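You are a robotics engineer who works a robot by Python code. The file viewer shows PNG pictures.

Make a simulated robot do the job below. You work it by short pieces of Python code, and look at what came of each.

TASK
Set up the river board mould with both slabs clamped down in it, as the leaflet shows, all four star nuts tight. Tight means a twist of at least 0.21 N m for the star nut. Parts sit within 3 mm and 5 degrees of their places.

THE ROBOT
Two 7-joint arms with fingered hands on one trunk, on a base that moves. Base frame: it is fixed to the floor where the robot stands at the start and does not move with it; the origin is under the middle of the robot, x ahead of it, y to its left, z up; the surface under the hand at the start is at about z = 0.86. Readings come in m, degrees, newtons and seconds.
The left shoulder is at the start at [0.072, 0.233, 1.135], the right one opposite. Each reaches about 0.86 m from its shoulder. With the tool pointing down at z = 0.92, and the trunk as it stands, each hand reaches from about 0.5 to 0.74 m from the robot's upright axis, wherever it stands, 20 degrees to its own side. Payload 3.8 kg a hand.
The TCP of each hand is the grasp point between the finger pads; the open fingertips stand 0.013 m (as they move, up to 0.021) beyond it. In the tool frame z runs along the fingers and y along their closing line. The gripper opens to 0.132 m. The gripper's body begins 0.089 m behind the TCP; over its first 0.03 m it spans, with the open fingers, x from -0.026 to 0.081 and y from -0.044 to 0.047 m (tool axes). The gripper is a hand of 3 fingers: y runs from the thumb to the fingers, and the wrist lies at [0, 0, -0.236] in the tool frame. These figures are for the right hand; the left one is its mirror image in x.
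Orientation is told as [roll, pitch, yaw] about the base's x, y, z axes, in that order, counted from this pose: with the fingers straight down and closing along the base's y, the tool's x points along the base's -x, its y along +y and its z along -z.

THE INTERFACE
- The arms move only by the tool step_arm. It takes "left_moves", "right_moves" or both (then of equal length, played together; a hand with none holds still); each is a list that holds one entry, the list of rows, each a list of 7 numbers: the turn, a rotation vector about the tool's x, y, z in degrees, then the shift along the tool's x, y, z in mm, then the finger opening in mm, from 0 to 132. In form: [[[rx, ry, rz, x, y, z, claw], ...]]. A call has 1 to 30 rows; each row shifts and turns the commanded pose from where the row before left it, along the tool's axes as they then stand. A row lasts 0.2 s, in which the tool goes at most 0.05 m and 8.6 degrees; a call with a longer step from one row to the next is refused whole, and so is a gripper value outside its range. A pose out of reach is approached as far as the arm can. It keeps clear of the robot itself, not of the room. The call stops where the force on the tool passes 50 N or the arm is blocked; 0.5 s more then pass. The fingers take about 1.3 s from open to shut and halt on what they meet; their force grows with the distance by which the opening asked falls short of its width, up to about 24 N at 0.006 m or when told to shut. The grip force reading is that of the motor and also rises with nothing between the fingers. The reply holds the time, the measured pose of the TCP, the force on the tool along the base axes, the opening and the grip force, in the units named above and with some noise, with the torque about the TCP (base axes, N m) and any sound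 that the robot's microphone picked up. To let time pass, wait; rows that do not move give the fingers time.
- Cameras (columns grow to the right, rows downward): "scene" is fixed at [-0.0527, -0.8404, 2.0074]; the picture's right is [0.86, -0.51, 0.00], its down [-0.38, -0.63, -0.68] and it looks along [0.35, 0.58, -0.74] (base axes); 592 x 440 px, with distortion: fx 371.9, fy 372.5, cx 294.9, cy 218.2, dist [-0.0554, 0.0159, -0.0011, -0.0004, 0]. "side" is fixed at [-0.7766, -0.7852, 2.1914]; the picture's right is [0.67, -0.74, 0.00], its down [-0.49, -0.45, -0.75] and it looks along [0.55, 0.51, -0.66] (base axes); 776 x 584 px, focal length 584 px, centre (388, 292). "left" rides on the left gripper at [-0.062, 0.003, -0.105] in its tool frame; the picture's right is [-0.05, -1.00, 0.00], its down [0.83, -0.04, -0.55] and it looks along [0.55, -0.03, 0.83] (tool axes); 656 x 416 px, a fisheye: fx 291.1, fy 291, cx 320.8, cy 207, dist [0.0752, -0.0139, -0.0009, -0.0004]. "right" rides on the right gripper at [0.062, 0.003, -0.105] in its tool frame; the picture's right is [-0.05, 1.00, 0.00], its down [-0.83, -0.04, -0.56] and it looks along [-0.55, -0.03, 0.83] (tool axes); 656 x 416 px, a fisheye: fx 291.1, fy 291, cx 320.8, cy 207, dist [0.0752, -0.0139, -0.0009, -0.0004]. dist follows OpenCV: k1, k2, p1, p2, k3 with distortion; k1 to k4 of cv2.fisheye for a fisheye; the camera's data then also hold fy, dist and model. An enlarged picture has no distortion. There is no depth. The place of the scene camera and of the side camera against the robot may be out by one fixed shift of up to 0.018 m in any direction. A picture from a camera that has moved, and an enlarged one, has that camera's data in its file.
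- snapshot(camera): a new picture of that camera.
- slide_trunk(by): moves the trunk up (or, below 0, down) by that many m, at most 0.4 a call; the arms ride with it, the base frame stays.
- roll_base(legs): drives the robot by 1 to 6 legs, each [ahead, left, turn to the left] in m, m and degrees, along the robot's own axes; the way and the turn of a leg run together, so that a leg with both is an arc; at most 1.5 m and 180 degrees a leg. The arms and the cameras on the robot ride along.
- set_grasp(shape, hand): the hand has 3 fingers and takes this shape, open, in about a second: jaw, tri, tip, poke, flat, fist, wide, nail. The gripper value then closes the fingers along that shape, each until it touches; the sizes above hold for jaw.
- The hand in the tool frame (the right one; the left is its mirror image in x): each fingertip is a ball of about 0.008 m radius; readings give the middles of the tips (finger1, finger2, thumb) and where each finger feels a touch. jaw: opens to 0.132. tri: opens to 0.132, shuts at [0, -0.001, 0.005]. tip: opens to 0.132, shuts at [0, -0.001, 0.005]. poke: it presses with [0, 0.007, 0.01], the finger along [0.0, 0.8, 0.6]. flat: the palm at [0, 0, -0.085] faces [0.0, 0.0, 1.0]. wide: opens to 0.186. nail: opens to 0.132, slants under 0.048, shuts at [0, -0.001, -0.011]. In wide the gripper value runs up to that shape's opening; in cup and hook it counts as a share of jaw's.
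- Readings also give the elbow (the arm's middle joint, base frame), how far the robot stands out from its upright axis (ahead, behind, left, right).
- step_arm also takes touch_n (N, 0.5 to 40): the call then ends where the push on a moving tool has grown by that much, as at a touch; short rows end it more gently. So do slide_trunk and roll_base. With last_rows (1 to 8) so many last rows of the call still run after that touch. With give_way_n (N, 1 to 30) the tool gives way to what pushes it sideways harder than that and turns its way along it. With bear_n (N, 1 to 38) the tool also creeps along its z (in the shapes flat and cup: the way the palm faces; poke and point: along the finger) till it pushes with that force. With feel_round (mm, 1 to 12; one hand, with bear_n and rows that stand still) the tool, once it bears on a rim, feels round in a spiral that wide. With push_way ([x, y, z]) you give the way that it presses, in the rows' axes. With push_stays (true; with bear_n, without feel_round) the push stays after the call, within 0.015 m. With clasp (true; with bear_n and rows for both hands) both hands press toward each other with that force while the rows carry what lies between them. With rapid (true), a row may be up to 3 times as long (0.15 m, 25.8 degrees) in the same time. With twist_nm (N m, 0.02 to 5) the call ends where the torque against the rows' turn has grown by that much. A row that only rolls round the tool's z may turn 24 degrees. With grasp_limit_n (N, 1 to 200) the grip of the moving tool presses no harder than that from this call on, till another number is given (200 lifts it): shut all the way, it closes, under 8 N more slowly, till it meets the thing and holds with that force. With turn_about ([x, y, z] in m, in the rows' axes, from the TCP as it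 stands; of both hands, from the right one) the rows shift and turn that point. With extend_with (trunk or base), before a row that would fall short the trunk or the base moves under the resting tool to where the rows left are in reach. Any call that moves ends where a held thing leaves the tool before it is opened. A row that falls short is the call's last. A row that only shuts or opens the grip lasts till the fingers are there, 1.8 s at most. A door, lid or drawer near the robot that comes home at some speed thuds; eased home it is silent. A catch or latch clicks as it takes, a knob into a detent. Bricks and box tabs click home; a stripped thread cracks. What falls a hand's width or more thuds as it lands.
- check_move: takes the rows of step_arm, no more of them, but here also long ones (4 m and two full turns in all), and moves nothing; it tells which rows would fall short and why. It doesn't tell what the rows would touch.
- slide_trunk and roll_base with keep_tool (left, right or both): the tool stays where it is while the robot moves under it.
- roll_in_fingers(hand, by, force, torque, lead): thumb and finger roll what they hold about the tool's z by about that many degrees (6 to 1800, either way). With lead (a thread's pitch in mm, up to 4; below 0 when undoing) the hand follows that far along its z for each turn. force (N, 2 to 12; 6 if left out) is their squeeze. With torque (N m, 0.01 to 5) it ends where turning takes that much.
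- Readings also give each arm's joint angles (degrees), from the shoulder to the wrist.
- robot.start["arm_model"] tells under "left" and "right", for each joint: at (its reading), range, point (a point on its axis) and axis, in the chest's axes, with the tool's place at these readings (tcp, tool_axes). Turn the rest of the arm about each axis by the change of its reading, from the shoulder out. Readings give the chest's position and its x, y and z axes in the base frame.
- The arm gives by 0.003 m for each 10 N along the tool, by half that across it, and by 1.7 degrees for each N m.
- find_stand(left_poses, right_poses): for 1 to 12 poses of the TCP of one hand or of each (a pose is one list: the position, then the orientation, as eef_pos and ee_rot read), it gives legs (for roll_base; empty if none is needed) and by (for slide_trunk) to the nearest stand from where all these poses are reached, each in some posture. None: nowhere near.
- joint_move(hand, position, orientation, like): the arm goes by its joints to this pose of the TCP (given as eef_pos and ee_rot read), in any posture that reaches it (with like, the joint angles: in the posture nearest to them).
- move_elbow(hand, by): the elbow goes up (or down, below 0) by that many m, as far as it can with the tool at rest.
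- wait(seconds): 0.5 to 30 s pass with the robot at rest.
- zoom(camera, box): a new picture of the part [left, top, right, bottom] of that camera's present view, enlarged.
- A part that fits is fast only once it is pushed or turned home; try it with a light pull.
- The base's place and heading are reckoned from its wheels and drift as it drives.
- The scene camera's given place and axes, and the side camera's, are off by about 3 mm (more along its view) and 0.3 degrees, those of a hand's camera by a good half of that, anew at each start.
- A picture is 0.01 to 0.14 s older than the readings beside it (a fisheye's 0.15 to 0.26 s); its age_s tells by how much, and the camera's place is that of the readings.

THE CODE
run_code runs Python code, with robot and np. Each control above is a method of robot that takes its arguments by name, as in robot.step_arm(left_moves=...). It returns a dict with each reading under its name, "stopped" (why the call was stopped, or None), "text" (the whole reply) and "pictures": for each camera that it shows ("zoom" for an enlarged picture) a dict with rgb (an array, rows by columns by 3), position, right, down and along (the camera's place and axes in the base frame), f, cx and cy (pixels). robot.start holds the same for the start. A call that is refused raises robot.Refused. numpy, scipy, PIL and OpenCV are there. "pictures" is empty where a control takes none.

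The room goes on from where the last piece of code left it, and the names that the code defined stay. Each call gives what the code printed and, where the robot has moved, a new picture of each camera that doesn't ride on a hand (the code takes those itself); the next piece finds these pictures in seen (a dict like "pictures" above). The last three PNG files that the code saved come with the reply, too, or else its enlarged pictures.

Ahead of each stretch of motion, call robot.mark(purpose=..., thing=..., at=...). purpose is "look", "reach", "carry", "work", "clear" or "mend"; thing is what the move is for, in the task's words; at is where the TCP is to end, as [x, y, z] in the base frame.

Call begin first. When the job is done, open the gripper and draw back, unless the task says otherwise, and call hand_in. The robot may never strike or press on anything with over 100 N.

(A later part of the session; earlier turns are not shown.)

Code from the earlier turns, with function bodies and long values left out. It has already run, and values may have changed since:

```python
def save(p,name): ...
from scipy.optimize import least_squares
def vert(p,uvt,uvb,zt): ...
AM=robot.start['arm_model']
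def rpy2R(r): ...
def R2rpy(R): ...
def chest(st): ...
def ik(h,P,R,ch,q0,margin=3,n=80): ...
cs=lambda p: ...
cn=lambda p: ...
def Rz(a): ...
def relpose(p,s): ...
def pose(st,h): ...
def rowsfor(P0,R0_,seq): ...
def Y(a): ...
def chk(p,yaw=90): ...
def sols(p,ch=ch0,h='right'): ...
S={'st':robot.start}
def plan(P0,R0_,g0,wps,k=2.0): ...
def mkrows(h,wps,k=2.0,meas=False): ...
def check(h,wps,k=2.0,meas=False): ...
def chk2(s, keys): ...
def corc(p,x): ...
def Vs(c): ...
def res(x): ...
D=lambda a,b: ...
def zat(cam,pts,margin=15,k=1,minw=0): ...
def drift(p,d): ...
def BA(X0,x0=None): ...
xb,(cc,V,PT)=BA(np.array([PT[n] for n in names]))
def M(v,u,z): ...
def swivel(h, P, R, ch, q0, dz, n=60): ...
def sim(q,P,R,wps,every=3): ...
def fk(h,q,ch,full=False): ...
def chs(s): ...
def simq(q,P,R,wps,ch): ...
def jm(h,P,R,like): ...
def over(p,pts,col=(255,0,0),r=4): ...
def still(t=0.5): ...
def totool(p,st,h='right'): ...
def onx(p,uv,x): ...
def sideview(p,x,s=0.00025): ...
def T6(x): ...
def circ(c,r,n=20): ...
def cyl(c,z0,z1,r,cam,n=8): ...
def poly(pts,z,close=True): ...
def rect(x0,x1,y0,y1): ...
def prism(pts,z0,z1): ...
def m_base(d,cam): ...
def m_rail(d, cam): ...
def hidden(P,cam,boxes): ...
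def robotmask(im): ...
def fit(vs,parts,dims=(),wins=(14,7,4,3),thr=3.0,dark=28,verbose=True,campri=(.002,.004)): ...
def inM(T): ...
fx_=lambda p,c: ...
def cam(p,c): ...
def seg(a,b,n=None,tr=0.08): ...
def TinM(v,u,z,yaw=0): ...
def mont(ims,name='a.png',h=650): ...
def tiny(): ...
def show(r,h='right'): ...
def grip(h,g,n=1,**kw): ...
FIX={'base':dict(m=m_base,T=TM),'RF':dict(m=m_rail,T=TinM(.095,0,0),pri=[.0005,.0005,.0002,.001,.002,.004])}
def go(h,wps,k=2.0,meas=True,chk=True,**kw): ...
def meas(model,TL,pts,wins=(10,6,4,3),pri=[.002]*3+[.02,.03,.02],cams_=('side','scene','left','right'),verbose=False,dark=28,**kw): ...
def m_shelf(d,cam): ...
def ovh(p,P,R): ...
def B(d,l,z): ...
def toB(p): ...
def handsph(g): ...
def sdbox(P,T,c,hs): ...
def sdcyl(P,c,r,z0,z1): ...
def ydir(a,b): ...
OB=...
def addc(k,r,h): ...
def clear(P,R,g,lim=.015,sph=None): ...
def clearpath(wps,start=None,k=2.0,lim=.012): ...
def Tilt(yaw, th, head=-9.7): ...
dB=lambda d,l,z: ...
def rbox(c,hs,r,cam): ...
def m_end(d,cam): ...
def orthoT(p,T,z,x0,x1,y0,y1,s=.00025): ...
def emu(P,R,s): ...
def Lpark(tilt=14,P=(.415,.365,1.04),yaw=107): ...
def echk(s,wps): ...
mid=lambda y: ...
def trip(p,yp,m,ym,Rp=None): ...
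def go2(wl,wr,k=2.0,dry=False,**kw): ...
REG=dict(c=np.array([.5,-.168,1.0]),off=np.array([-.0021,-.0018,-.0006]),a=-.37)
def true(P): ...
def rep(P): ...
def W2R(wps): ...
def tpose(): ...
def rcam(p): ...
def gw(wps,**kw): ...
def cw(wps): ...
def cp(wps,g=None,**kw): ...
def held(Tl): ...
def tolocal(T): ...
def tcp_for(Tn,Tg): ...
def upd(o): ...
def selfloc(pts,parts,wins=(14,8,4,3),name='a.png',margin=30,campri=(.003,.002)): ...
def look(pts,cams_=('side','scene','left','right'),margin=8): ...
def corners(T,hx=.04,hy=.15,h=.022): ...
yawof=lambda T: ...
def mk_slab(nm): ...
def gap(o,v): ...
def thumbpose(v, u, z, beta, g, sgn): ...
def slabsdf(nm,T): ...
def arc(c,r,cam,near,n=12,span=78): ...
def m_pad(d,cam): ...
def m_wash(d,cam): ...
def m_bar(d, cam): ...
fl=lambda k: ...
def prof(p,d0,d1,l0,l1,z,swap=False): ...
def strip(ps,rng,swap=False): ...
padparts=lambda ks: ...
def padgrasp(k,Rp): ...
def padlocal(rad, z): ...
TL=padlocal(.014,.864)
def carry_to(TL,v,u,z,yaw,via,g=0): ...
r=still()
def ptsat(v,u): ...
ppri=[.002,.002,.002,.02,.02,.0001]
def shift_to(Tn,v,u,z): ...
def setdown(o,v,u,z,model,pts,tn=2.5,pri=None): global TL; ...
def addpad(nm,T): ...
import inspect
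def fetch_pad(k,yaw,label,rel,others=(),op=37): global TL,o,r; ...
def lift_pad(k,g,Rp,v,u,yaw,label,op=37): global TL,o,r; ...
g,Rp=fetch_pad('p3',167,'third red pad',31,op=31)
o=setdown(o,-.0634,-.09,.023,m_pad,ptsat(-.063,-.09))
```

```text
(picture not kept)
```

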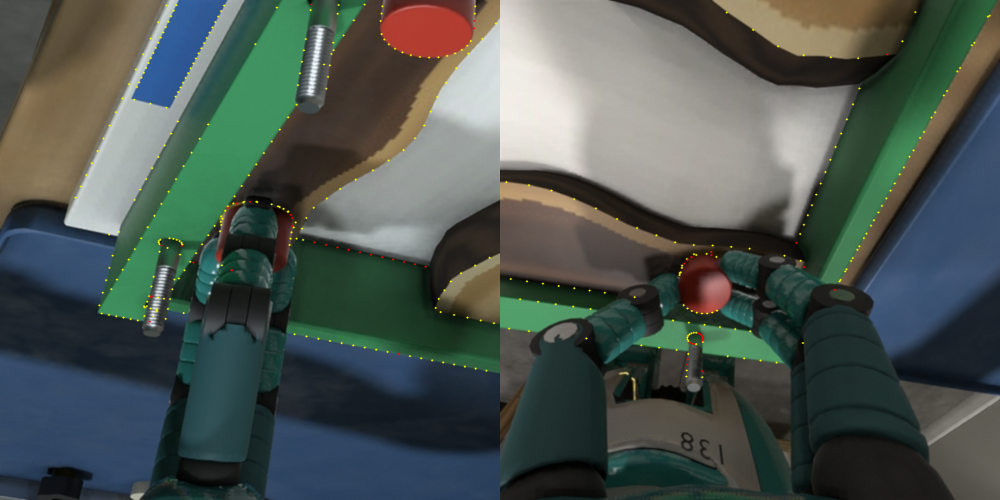

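```python
addpad('pNR',o['T']['X'])
print(S['st']['right_fingertips'],S['st']['right_grip_width'])
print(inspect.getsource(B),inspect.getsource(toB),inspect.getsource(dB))
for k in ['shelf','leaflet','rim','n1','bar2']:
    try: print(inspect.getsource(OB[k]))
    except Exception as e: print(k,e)
c4=PT['p4'].copy();print(c4,toB(c4))
def tips(g): return np.array([[.012,g/2000+.008,.005],[-.012,g/2000+.008,.005],[0,-g/2000-.0085,.004]])
def Rgr(psi,th,head):
    # psi: yaw of the hand relative to the heading before leaning
    return Tilt(head+psi,th,head)
def padfit(R,c,hmin=.0095):
    # place TCP so that the tips touch a pad standing at c (bottom centre); returns P,g
    def sd(W): return sdcyl(W,c,.014,c[2],c[2]+.018)-.008
    def f(x):
        W=tips(x[3]*1000)@R.T+c+x[:3];return np.r_[sd(W),W[:,2].min()-c[2]-hmin]
    s=least_squares(f,[0,0,.018,.022],x_scale=.001);W=tips(s.x[3]*1000)@R.T+s.x[:3]
    return c+s.x[:3],s.x[3]*1000,W
for head in(-9.7,-25,5):
 for psi in(-30,-17,0,17,30):
  for th in(38,42,46):
    R=Rgr(psi,th,head);P,gg,W=padfit(R,c4)
    print(head,psi,th,'g %.1f'%gg,(W[:,2]*1000).round(1),{k:v for k,v in clear(P,R,gg+12).items() if k!='p4'})
```

```text
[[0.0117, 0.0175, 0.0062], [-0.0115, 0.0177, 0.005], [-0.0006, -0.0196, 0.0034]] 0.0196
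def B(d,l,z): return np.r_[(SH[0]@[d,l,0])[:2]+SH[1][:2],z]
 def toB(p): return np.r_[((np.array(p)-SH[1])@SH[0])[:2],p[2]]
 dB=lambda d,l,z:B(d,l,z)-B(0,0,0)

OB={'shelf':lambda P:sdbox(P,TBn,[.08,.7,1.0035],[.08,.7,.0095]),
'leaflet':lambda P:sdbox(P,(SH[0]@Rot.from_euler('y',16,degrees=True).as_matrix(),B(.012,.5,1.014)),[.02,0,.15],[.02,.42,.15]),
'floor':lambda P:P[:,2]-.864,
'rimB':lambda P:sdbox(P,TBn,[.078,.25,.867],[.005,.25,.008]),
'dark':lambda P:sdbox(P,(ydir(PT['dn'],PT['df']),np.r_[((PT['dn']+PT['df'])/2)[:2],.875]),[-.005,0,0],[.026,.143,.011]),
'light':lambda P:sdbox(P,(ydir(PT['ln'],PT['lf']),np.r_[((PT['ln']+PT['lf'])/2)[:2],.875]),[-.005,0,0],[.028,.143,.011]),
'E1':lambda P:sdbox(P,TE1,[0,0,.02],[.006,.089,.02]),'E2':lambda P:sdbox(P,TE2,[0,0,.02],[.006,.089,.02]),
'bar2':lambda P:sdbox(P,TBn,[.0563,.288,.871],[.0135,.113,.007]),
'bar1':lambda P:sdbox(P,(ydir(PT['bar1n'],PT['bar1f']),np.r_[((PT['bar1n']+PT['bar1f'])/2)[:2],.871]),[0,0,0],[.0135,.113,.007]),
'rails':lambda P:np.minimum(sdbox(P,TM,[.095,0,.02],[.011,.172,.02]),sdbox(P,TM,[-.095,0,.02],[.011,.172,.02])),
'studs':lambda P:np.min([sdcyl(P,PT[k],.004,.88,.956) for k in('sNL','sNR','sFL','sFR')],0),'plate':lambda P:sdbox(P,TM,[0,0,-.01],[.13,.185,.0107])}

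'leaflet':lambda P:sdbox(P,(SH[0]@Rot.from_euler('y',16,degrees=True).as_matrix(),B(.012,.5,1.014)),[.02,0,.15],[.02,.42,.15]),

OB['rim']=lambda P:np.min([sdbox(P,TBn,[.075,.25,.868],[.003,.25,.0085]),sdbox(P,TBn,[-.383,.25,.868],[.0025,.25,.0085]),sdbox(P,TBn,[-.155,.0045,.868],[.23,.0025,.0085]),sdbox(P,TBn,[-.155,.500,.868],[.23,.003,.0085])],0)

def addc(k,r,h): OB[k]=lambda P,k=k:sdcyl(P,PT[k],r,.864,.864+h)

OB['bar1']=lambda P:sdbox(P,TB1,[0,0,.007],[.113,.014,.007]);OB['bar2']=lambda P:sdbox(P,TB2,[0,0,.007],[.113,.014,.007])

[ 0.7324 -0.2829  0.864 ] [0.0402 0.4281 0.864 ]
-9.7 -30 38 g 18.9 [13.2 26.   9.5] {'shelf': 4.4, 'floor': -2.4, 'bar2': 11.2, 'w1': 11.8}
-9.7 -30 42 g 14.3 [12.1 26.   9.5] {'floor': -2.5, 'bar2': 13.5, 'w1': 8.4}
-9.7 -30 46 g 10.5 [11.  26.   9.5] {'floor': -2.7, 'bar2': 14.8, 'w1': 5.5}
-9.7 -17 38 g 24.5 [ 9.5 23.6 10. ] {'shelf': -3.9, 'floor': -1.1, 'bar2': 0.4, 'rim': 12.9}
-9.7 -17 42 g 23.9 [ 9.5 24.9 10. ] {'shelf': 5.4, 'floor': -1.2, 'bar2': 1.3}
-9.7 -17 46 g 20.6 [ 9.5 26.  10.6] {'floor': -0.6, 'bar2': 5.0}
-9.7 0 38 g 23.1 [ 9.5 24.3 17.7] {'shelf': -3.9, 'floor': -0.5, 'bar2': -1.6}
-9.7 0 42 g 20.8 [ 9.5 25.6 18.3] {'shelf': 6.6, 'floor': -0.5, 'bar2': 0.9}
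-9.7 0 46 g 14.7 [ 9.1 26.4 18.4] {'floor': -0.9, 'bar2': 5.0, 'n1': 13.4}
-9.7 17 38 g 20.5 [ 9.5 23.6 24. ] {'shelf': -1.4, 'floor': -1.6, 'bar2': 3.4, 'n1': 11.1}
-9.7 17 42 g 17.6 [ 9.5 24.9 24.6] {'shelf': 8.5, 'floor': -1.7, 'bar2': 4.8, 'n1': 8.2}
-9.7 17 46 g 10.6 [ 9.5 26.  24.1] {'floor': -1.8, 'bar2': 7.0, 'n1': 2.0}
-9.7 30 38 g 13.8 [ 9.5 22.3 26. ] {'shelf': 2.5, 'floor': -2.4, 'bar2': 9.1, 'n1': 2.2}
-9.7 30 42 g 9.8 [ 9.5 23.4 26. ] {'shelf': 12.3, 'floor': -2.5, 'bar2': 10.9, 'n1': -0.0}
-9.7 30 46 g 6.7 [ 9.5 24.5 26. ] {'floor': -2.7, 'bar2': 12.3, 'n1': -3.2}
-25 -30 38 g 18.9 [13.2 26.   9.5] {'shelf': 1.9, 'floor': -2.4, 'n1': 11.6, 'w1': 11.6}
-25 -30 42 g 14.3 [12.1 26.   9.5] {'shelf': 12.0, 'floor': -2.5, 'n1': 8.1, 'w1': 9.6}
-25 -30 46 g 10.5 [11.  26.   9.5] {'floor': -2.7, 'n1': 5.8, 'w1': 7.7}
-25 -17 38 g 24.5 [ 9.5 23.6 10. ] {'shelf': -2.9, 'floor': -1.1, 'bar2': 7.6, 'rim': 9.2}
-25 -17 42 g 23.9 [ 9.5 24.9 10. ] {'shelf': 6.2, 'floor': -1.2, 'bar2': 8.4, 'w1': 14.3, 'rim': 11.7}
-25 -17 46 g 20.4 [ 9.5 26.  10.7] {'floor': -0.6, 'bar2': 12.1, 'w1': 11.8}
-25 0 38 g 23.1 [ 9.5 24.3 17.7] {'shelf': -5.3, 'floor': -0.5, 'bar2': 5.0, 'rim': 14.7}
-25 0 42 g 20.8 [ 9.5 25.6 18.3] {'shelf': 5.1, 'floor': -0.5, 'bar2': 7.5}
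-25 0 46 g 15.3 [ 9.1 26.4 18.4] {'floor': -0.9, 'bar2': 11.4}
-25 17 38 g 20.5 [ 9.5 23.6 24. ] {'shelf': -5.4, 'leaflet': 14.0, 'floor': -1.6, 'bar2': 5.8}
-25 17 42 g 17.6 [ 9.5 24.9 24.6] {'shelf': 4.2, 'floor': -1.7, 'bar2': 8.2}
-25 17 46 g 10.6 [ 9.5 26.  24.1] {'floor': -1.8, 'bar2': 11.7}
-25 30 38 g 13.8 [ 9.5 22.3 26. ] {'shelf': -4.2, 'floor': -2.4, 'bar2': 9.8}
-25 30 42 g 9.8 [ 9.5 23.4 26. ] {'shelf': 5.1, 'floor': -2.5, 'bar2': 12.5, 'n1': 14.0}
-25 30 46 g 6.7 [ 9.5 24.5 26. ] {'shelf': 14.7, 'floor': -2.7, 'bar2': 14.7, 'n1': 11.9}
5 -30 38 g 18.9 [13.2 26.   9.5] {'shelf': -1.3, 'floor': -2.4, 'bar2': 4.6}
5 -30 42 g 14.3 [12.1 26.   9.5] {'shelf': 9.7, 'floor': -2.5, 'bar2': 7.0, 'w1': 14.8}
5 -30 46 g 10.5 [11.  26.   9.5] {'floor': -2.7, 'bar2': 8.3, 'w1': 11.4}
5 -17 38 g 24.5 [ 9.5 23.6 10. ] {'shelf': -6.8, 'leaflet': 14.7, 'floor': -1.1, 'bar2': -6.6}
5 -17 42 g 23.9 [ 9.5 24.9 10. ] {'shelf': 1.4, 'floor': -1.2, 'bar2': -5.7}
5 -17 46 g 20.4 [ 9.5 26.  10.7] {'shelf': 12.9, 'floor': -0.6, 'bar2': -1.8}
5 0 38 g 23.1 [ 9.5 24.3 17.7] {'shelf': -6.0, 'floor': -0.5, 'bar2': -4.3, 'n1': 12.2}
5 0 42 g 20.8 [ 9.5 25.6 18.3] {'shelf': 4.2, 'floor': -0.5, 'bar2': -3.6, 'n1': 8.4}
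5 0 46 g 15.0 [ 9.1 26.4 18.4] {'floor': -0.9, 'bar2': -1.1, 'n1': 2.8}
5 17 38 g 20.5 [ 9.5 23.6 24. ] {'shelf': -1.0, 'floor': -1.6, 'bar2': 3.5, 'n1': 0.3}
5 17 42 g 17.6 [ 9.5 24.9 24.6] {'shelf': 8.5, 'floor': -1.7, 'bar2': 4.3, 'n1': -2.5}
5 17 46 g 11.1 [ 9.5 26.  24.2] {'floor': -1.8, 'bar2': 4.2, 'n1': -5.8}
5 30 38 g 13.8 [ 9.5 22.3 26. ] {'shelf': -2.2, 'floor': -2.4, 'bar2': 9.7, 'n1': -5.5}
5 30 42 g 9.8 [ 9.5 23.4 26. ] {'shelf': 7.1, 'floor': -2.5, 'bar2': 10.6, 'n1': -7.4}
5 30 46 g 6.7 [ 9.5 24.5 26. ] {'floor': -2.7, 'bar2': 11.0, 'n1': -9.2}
at 224 s; pictures: none, as the robot has not moved
```

```python
def grasp2(c,psi,th,head,h=.0105,rad=.014):
    # two-point pinch (lower finger and thumb) through the axis of a round part at c
    R=Rgr(psi,th,head)
    gg=(np.sqrt((2*(rad+.008))**2-.012**2)-.0165)*1000
    W=tips(gg)@R.T;m=(W[0]+W[2])/2
    return np.array(c)+[0,0,h]-m,R,gg
P0,R0=tpose()
cF=M(.0634,-.09,.903)
for head in(-30,-20):
  Pg,Rg,gg=grasp2(c4,-17,44,head)
  print(head,gg,clear(Pg,Rg,gg+14))
  pre=Pg-Rg[:,2]*.08
  base=[(P0+[0,0,.055],R0,31,20),([.50,-.12,1.02],Y(110),36,40),([.55,-.19,1.02],Tilt(40,15,head),36,40),(pre+[-.03,0,.02],Tilt(head,35,head),40),(pre,Rg,40),(Pg,Rg,40)]
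  print(cw(base))
  for hp in(-45,-30,-15,0,15,30):
    Pp,Rp_,_=grasp2(cF,-17,44,hp)
    print('   ',hp,{k:v for k,v in clear(Pp,Rp_,gg+8).items()},cw(base+[(pre,Rg,gg),(Pp+[0,-.06,.06],Rp_,gg),(Pp+[0,0,.04],Rp_,gg),(Pp,Rp_,gg)]))
```

```text
-30 25.832020977033444 {'shelf': -18.2, 'leaflet': 2.2, 'floor': -16.2, 'bar2': 2.8, 'n1': 7.0, 'w1': 2.9, 'p4': 6.8, 'rim': 14.2}
(64, 'every row is in reach')
    -45 {'rails': -2.3, 'studs': 15.0, 'plate': 8.6, 'light': -10.7} (74, 'every row is in reach')
    -30 {'rails': 3.6, 'plate': 8.6, 'ER': 14.3, 'light': -9.6} (74, 'every row is in reach')
    -15 {'rails': 10.2, 'plate': 8.6, 'ER': 8.5, 'light': -11.8} (74, 'every row is in reach')
    0 {'rails': 8.2, 'plate': 8.6, 'ER': -2.8, 'light': -10.0} (74, 'every row is in reach')
    15 {'rails': 1.8, 'plate': 8.6, 'ER': -7.9, 'light': -11.1} (75, 'right hand would fall short: row 24 (row 24: joint 4, 6 at its end (1 is at the shoulder); short by 0.011 m and 2.0 degrees; another posture of the arm reaches the last pose; with extend_with the robot looks for a place from which the rows are in reach)')
    30 {'rails': -3.9, 'studs': 13.0, 'plate': 8.6, 'ER': -11.1, 'light': -11.1} (77, 'every row is in reach')
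-20 25.832020977033444 {'shelf': -19.1, 'leaflet': 1.7, 'floor': -16.2, 'bar2': -2.0, 'w1': 1.1, 'p4': 6.8}
(63, 'every row is in reach')
    -45 {'rails': -2.3, 'studs': 15.0, 'plate': 8.6, 'light': -10.7} (73, 'every row is in reach')
    -30 {'rails': 3.6, 'plate': 8.6, 'ER': 14.3, 'light': -9.6} (73, 'every row is in reach')
    -15 {'rails': 10.2, 'plate': 8.6, 'ER': 8.5, 'light': -11.8} (73, 'every row is in reach')
    0 {'rails': 8.2, 'plate': 8.6, 'ER': -2.8, 'light': -10.0} (73, 'every row is in reach')
    15 {'rails': 1.8, 'plate': 8.6, 'ER': -7.9, 'light': -11.1} (72, 'right hand would fall short: row 23 (row 23: joint 4, 6 at its end (1 is at the shoulder); short by 0.01 m and 1.0 degrees; another posture of the arm reaches the last pose; with extend_with the robot looks for a place from which the rows are in reach)')
    30 {'rails': -3.9, 'studs': 13.0, 'plate': 8.6, 'ER': -11.1, 'light': -11.1} (74, 'every row is in reach')
at 224 s; pictures: scene, side
```

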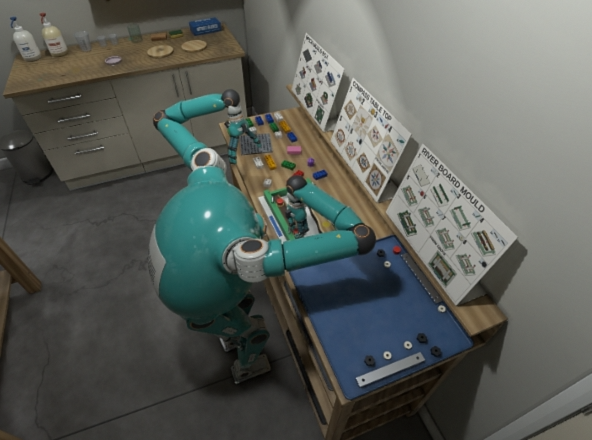

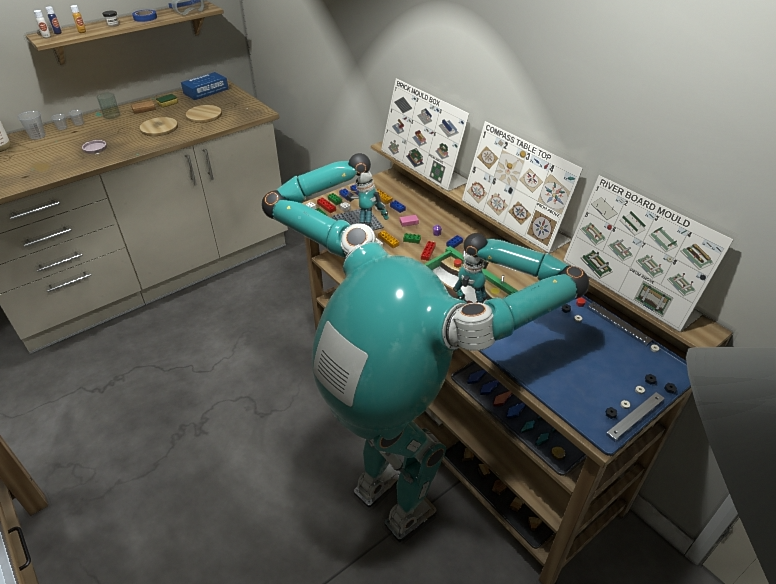

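```python
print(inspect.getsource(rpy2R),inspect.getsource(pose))
R0=np.diag([-1.,1,-1])
print(R2rpy(tpose()[1]),Y(0))
import types
# names that my helper functions read as globals: never to be reused
used=set()
def walk(co):
    used.update(co.co_names)
    for c in co.co_consts:
        if isinstance(c,types.CodeType): walk(c)
for f in list(globals().values())+list(OB.values())+[v['m'] for v in FIX.values()]:
    if isinstance(f,types.FunctionType) and f.__globals__ is globals(): walk(f.__code__)
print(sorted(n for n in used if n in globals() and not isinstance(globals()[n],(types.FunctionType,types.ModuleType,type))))
Pa,Ra=tpose()
for head in(-30,-20):
  Pg,Rg,gg=grasp2(c4,-17,44,head)
  print(head,gg,clear(Pg,Rg,gg+14))
  pre=Pg-Rg[:,2]*.08
  bs=[(Pa+[0,0,.055],Ra,31,20),([.50,-.12,1.02],Y(110),36,40),([.55,-.19,1.02],Tilt(40,15,head),36,40),(pre+[-.03,0,.02],Tilt(head,35,head),40),(pre,Rg,40),(Pg,Rg,40)]
  print(cw(bs))
  for hp in(-45,-30,-15,0,15):
    Pp,Rp_,_=grasp2(cF,-17,44,hp)
    print('   ',hp,{k:v for k,v in clear(Pp,Rp_,gg+8).items()},cw(bs+[(pre,Rg,gg),(Pp+[0,-.06,.06],Rp_,gg),(Pp+[0,0,.04],Rp_,gg),(Pp,Rp_,gg)]))
```

```text
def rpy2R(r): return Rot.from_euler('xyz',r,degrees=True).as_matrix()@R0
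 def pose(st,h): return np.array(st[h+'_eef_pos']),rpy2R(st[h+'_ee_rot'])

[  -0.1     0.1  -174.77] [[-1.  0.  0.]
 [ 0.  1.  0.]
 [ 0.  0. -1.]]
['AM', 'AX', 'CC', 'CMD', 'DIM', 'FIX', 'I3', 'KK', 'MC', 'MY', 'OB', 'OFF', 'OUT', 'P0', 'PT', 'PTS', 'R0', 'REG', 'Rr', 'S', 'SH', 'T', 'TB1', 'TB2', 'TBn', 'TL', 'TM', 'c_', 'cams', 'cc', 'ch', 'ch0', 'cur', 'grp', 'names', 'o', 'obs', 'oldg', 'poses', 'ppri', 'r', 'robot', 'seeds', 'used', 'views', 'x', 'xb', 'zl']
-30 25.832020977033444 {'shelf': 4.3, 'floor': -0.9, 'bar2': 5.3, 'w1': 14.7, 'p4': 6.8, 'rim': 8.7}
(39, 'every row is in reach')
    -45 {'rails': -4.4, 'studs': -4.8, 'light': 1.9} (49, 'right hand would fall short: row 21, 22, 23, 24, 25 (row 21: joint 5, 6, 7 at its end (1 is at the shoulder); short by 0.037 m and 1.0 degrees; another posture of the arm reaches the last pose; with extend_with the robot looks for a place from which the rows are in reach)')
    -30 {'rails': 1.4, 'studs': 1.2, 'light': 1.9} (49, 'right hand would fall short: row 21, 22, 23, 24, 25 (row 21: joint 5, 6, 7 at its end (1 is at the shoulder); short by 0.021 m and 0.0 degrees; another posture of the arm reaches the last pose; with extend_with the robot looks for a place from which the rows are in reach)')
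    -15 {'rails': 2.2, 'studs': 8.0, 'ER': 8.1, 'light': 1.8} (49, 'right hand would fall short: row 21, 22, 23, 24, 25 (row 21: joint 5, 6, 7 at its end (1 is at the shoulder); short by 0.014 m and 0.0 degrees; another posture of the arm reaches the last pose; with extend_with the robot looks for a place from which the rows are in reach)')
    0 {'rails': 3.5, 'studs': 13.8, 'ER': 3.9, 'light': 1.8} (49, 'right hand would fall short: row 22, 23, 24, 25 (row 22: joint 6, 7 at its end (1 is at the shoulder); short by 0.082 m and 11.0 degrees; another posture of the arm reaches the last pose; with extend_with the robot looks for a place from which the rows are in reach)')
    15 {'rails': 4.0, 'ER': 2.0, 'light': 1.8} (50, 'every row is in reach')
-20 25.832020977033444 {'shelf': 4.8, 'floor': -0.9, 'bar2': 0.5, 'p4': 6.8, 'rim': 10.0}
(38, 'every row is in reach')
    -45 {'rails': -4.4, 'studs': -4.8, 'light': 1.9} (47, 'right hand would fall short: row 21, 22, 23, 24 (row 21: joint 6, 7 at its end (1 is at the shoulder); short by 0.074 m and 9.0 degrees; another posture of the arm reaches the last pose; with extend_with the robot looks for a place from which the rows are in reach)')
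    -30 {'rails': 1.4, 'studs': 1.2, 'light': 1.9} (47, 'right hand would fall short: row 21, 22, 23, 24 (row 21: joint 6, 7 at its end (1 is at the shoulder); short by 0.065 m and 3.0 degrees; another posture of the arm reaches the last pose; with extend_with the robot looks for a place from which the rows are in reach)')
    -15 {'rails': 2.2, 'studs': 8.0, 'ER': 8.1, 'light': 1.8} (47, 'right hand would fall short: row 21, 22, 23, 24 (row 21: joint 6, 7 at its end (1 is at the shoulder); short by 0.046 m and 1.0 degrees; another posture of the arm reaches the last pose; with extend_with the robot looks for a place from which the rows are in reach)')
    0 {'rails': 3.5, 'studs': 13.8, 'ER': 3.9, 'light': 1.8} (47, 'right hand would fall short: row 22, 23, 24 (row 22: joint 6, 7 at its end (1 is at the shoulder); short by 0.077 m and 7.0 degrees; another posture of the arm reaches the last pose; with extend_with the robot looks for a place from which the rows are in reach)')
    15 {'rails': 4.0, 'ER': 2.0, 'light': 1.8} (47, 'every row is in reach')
at 224 s; pictures: scene, side
```

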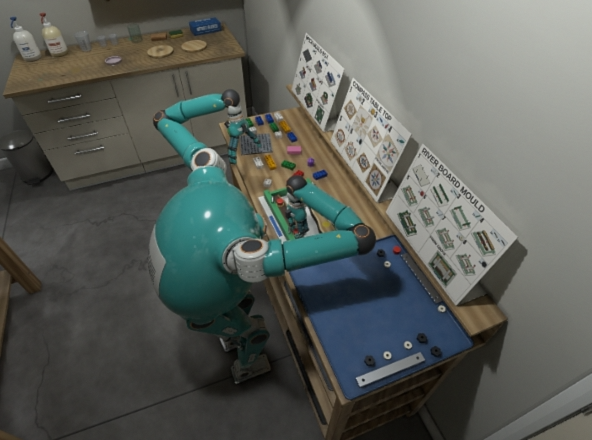

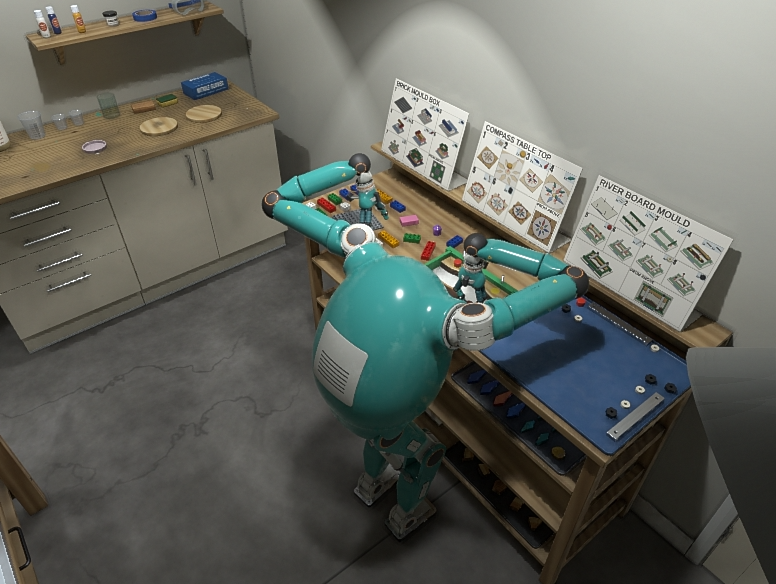

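```python
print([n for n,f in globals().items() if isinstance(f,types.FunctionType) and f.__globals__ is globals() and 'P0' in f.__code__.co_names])
Pg,Rg,gg=grasp2(c4,-17,46,-30,h=.012)
print(clear(Pg,Rg,38),clear(Pg,Rg,20))
pre=Pg-Rg[:,2]*.04
bs=[(Pa+[0,0,.055],Ra,31,20,8.3),([.49,-.12,1.01],Y(105),38,40,8.3),([.55,-.20,1.00],Tilt(25,18,-30),38,40,8.3),(pre-Rg[:,2]*.06+[-.015,0,0],Tilt(-38,43,-30),38,40,8.3),(pre,Rg,38,18,5)]
print(cw(bs),cp(bs+[(Pg,Rg,38)],31))
for hp in(0,5,10,15,20,25):
    Pp,Rp_,_=grasp2(cF,-17,46,hp,h=.012)
    Rm=Rgr(-17,46,(hp-30)/2+5)
    w=[(Pg,Rg,20),(Pg-Rg[:,2]*.06,Rg,20),([.63,-.17,.985],Rm,20),(Pp+[0,-.01,.06],Rp_,20),(Pp,Rp_,20)]
    print('   ',hp,clear(Pp,Rp_,20),clear(Pp,Rp_,32),cw(bs+w))
```

```text
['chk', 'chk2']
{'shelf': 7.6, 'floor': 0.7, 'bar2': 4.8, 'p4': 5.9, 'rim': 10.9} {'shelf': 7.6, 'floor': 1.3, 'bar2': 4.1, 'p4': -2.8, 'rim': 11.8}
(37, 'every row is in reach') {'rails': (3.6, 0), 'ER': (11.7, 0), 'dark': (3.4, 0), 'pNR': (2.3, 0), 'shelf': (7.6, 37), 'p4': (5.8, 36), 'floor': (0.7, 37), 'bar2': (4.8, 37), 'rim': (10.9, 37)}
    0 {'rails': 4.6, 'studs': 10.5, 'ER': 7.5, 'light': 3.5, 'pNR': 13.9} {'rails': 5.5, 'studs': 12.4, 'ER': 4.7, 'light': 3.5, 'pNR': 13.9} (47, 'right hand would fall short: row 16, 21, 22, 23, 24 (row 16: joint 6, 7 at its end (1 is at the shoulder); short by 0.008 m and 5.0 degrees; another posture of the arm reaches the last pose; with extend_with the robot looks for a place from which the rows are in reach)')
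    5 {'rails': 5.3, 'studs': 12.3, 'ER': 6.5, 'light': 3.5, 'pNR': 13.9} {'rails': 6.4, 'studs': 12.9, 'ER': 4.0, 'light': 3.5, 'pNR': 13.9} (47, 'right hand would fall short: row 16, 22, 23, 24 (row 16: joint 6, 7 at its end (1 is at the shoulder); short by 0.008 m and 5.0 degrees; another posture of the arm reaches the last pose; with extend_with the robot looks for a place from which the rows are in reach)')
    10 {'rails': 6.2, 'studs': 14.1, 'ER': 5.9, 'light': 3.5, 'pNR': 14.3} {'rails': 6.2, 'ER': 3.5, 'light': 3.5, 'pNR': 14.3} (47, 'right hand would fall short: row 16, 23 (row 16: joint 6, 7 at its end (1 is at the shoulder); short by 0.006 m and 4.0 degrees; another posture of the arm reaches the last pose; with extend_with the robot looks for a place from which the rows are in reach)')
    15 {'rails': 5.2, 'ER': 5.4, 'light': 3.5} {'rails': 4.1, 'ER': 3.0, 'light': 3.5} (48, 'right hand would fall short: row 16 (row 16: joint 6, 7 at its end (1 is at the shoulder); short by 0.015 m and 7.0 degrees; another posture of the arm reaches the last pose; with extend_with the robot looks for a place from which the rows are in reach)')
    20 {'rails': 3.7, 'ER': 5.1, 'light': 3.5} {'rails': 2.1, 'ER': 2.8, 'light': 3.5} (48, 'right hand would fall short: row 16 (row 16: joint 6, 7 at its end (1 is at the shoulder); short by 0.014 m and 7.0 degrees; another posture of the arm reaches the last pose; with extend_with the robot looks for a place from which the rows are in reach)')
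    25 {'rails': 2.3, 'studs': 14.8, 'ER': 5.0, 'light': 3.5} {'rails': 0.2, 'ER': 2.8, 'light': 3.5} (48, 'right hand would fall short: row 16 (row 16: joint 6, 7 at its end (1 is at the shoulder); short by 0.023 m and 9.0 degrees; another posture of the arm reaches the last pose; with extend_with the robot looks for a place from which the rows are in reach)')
at 224 s; pictures: scene, side
```

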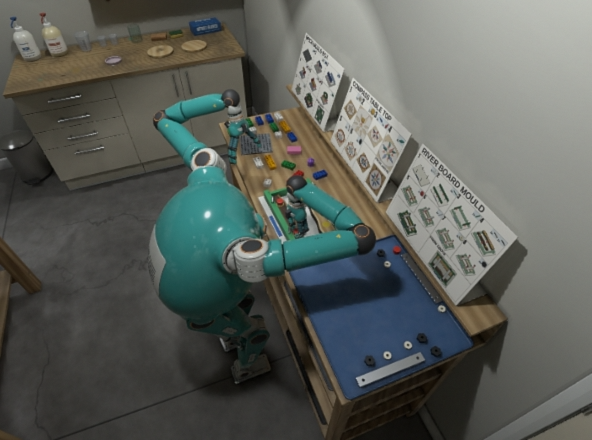

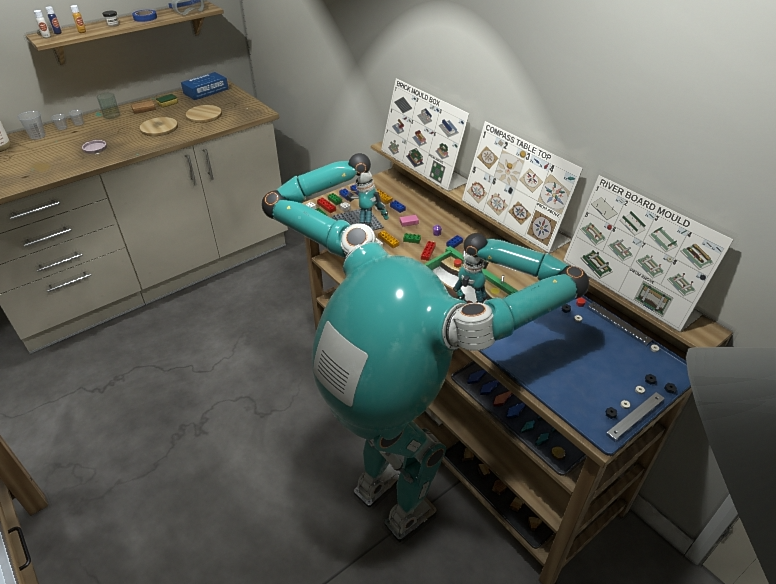

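```python
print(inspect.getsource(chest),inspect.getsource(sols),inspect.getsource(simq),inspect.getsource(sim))
def qpath(wps,q=None,start=None,k=2,margin=3):
    chh=chest(S['st']);q=np.array(S['st']['right_joint angles'] if q is None else q,float)
    P,R=start if start else pose(S['st'],'right');out=[]
    for p,r_,g_ in plan(P,R,30,W2R(wps),k):
        q,e=ik('right',p,r_,chh,q,margin);out.append((q.copy(),e))
    return out
for head,psi,th in[(-30,-17,46),(-20,-17,46),(-10,-17,46),(-25,-10,46),(-25,0,46)]:
    Pg,Rg,gg=grasp2(c4,psi,th,head,h=.012);pre=Pg-Rg[:,2]*.04
    bs=[(Pa+[0,0,.055],Ra,31,20,8.3),([.49,-.12,1.01],Y(105),38,40,8.3),([.55,-.20,1.00],Tilt(25,18,head),38,40,8.3),(pre-Rg[:,2]*.06+[-.015,0,0],Rgr(psi+8,43,head),38,40,8.3),(pre,Rg,38,18,5),(Pg,Rg,38)]
    qq=qpath(bs);print(head,psi,clear(Pg,Rg,36))
    for i in(15,22,28,32,35,-1): print('   ',i,qq[i][0].round(),round(qq[i][1],4))
```

```text
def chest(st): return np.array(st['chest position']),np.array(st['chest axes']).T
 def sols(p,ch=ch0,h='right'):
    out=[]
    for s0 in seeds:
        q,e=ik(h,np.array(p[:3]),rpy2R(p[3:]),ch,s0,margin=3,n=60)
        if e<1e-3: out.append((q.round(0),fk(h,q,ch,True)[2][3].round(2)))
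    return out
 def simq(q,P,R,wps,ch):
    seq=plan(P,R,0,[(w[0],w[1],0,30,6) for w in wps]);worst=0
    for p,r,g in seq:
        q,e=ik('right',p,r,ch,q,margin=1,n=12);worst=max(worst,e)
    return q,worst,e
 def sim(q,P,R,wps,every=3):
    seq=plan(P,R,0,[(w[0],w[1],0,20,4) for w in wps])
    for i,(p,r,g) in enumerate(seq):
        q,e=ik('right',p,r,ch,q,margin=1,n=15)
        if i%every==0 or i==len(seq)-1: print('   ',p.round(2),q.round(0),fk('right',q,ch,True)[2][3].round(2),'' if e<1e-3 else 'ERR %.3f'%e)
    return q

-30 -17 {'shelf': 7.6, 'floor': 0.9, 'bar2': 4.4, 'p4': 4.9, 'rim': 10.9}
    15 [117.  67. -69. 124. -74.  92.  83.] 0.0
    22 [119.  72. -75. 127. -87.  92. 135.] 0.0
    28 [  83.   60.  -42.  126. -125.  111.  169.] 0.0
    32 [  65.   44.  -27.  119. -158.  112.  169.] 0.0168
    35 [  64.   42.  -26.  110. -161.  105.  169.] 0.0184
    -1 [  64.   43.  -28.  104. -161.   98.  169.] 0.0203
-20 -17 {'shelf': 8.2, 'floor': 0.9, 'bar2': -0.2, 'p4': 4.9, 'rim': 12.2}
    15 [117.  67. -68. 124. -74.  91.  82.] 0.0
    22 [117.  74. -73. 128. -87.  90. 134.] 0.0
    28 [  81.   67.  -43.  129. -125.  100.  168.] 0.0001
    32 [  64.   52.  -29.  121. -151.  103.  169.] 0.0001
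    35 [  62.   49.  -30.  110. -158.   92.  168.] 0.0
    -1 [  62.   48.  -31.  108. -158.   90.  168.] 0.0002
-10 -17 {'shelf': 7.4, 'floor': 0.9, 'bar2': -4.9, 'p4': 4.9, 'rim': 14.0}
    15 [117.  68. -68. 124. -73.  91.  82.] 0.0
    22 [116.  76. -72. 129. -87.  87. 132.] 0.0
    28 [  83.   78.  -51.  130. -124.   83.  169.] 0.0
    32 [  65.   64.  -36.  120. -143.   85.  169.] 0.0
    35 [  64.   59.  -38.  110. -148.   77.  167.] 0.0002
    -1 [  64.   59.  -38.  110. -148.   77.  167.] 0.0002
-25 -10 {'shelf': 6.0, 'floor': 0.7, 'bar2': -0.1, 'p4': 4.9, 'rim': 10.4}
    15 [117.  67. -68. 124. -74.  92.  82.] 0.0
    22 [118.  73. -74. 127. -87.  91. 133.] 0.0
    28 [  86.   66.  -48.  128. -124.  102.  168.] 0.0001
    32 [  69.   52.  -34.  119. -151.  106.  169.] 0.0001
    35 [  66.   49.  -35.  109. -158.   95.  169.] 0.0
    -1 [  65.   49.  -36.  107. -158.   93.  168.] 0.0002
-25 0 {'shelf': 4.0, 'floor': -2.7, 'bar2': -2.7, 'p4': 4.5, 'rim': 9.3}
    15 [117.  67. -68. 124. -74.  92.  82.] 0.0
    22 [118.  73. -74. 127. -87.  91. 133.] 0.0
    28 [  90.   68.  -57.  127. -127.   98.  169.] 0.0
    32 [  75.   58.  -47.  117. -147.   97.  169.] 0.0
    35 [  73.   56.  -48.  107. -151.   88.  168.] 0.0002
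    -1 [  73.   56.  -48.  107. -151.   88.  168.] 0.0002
at 224 s; pictures: none, as the robot has not moved
```

```python
def family(P,R,q0=(100,60,-70,120,-100,95,180)):
    # solutions along the elbow swivel with joint 7 unbounded (0..360)
    chh=chest(S['st']);old=AM['right']['range'][6];AM['right']['range'][6]=[-400,400];out=[]
    try:
        for q1 in range(50,171,15):
            o1=AM['right']['range'][0];AM['right']['range'][0]=[q1-3.01,q1+3.01]
            try: q,e=ik('right',rep(P),Rz(-REG['a'])@R,chh,[q1,*q0[1:]],3,120)
            finally: AM['right']['range'][0]=o1
            if e<1e-3: out.append((q.round().astype(int).tolist(),round(fk('right',q,chh,True)[2][3][2],2)))
    finally: AM['right']['range'][6]=old
    return out
for nm,(P,R) in {'p4 -30':grasp2(c4,-17,46,-30,h=.012)[:2],'dot 15':grasp2(cF,-17,46,15,h=.012)[:2],'dot 0':grasp2(cF,-17,46,0,h=.012)[:2],'dot -15':grasp2(cF,-17,46,-15,h=.012)[:2],
   'bar2 -10':(B(.055,.193,.89),Rgr(0,54,-10)),'bar2 -25':(B(.055,.193,.89),Rgr(-15,54,-25)),'bar2 out':(B(-.13,.2,.89),Rgr(0,54,-10))}.items():
    print(nm);[print('   ',a) for a in family(P,R)]
```

```text
p4 -30
    ([80, 57, -58, 106, -149, 90, 194], np.float64(1.04))
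    ([95, 62, -79, 106, -141, 82, 205], np.float64(1.11))
    ([110, 63, -99, 106, -135, 74, 214], np.float64(1.17))
    ([125, 58, -120, 106, -130, 64, 224], np.float64(1.22))
    ([140, 46, -144, 105, -126, 49, 238], np.float64(1.28))
dot 15
dot 0
    ([95, 41, -71, 139, -143, 108, 209], np.float64(1.07))
    ([110, 44, -86, 139, -137, 98, 221], np.float64(1.15))
    ([125, 43, -100, 139, -133, 88, 232], np.float64(1.22))
    ([140, 39, -114, 138, -132, 76, 243], np.float64(1.29))
    ([155, 29, -128, 138, -132, 62, 256], np.float64(1.35))
    ([170, 14, -141, 137, -138, 45, 277], np.float64(1.38))
dot -15
    ([110, 35, -83, 132, -131, 110, 233], np.float64(1.13))
    ([125, 35, -97, 132, -124, 98, 243], np.float64(1.21))
    ([140, 32, -110, 132, -118, 83, 251], np.float64(1.28))
    ([155, 24, -123, 131, -115, 67, 260], np.float64(1.34))
    ([170, 11, -135, 131, -113, 46, 270], np.float64(1.37))
bar2 -10
    ([50, 91, -41, 99, -135, 32, 146], np.float64(1.11))
    ([65, 95, -62, 99, -139, 27, 155], np.float64(1.14))
    ([80, 96, -80, 100, -143, 25, 163], np.float64(1.16))
    ([95, 96, -98, 100, -149, 22, 172], np.float64(1.18))
    ([110, 95, -117, 99, -156, 20, 183], np.float64(1.19))
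bar2 -25
    ([50, 83, -35, 102, -148, 53, 175], np.float64(1.07))
    ([65, 89, -57, 103, -148, 48, 185], np.float64(1.12))
    ([80, 92, -77, 103, -149, 45, 193], np.float64(1.15))
    ([95, 92, -96, 103, -151, 43, 199], np.float64(1.17))
    ([110, 91, -115, 103, -153, 40, 206], np.float64(1.19))
    ([125, 87, -135, 102, -157, 37, 217], np.float64(1.22))
bar2 out
at 224 s; pictures: none, as the robot has not moved
```

```python
Pg,Rg,gg=grasp2(c4,-17,46,-30,h=.012);pre=Pg-Rg[:,2]*.04
bs=[(Pa+[0,0,.055],Ra,31,20,8.3),([.51,-.13,1.0],Tilt(245,15,-30),38,40,8.3),(pre-Rg[:,2]*.06+[-.02,0,0],Tilt(300,40,-30),38,40,8.3),(pre,Rg,38,18,5)]
print(cw(bs),cp(bs+[(Pg,Rg,38)],31));qq=qpath(bs);print(qq[-1])
for hp in(-15,-8,0):
    Pp,Rp_,_=grasp2(cF,-17,46,hp,h=.012)
    Rm=Rgr(-17,46,(hp-30)/2)
    w=[(Pg,Rg,20),(Pg-Rg[:,2]*.06,Rg,20),([.63,-.17,.985],Rm,20),(Pp+[0,-.01,.06],Rp_,20),(Pp,Rp_,20)]
    print('   ',hp,clear(Pp,Rp_,20),clear(Pp,Rp_,32),cw(bs+w),qpath(bs+w)[-1])
```

```text
(24, 'every row is in reach') {'rails': (3.6, 0), 'ER': (11.7, 0), 'dark': (3.4, 0), 'pNR': (2.3, 0), 'shelf': (3.3, 20), 'p4': (5.8, 24), 'floor': (0.7, 24), 'bar2': (4.8, 24), 'rim': (10.9, 24)}
(array([ 102.2648,   64.5262,  -83.8037,  112.8678, -136.2563,   84.6308, -150.0205]), np.float64(5.405788187135062e-05))
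    -15 {'rails': 3.3, 'studs': 5.5, 'ER': 11.7, 'light': 3.4} {'rails': 4.2, 'studs': 7.9, 'ER': 9.1, 'light': 3.5} (34, 'every row is in reach') (array([ 110.8415,   35.548 ,  -84.2091,  132.0422, -130.2152,  109.7802, -126.6799]), np.float64(0.00017285906429553974))
    -8 {'rails': 3.8, 'studs': 7.8, 'ER': 9.4, 'light': 3.5, 'pNR': 14.7} {'rails': 4.6, 'studs': 10.9, 'ER': 6.5, 'light': 3.5, 'pNR': 14.7} (34, 'every row is in reach') (array([ 110.2149,   39.2206,  -84.6418,  135.5045, -133.7314,  105.1809, -132.3974]), np.float64(0.00018745209298773864))
    0 {'rails': 4.6, 'studs': 10.5, 'ER': 7.5, 'light': 3.5, 'pNR': 13.9} {'rails': 5.5, 'studs': 12.4, 'ER': 4.7, 'light': 3.5, 'pNR': 13.9} (34, 'every row is in reach') (array([ 109.0305,   43.874 ,  -84.7735,  138.8075, -137.5183,   99.0671, -139.5817]), np.float64(0.00020488498136943652))
at 224 s; pictures: scene, side
```

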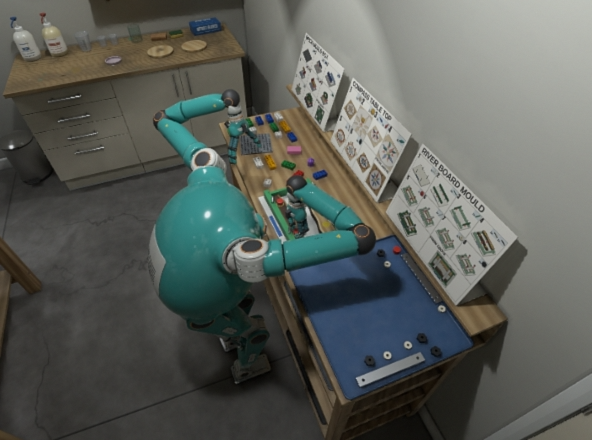

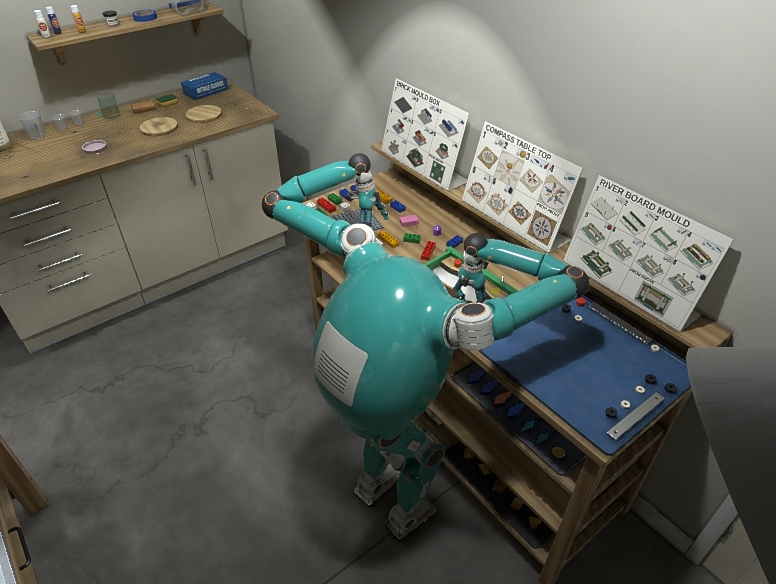

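```python
hv=Rz(-30)@[1,0,0]
pre=Pg-hv*.035+[0,0,.024]
bs=[(Pa+[0,0,.055],Ra,31,20,8.3),([.50,-.13,1.0],Tilt(245,17,-30),38,40,8.3),(Pg-hv*.115+[0,0,.06],Tilt(303,43,-30),38,40,8.3),(pre,Rg,38,20,5)]
c=cw(bs);cl=cp(bs,31);print(c,cl)
assert 'every' in c[1] and cl.get('shelf',(99,))[0]>8
robot.mark(purpose='clear',thing='third red pad',at=list(rep(bs[0][0])))
r=grip('right',31)
robot.mark(purpose='reach',thing='fourth red pad',at=list(rep(Pg)))
r=gw(bs,touch_n=None) if False else gw(bs)
r=still()
z1=rcam(zat('right',[PT['p4'],PT['w1'],PT['n1'],B(.056,.33,.87)],60,1.5));save(z1['rgb'],'a.png')
z2=zat('scene',[PT['p4'],tpose()[0],tpose()[0]-Rg[:,2]*.2],20,1.5);save(z2['rgb'],'b.png')
z3=zat('left',[PT['p4'],tpose()[0],tpose()[0]-Rg[:,2]*.2],20,1.5);save(z3['rgb'],'c.png')
```

```text
(25, 'every row is in reach') {'rails': (3.6, 0), 'ER': (11.7, 0), 'dark': (3.4, 0), 'pNR': (2.3, 0)}
t=224.8 | pos [0.429, -0.0292, 0.9189] rot [-0.1, 0.1, -174.4] F [-0.3, 0.1, 0.7] M [0.0, 0.0, 0.01] w 0.0301 gf 0.0 q [108, 42, -69, 129, -84, 91, 9] elbz 1.1438
t=230.1 | pos [0.7046, -0.2656, 0.9082] rot [16.2, -43.4, -53.2] F [0.2, 0.5, 0.4] M [0.02, 0.01, -0.01] w 0.0368 gf 0.1 q [109, 64, -93, 113, -133, 81, -145] elbz 1.1712
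   err mm [ 0.4 -2.5 -0.4] deg [-0.23  0.41 -0.26]
at 231 s; pictures: scene, side, a.png, b.png, c.png
```

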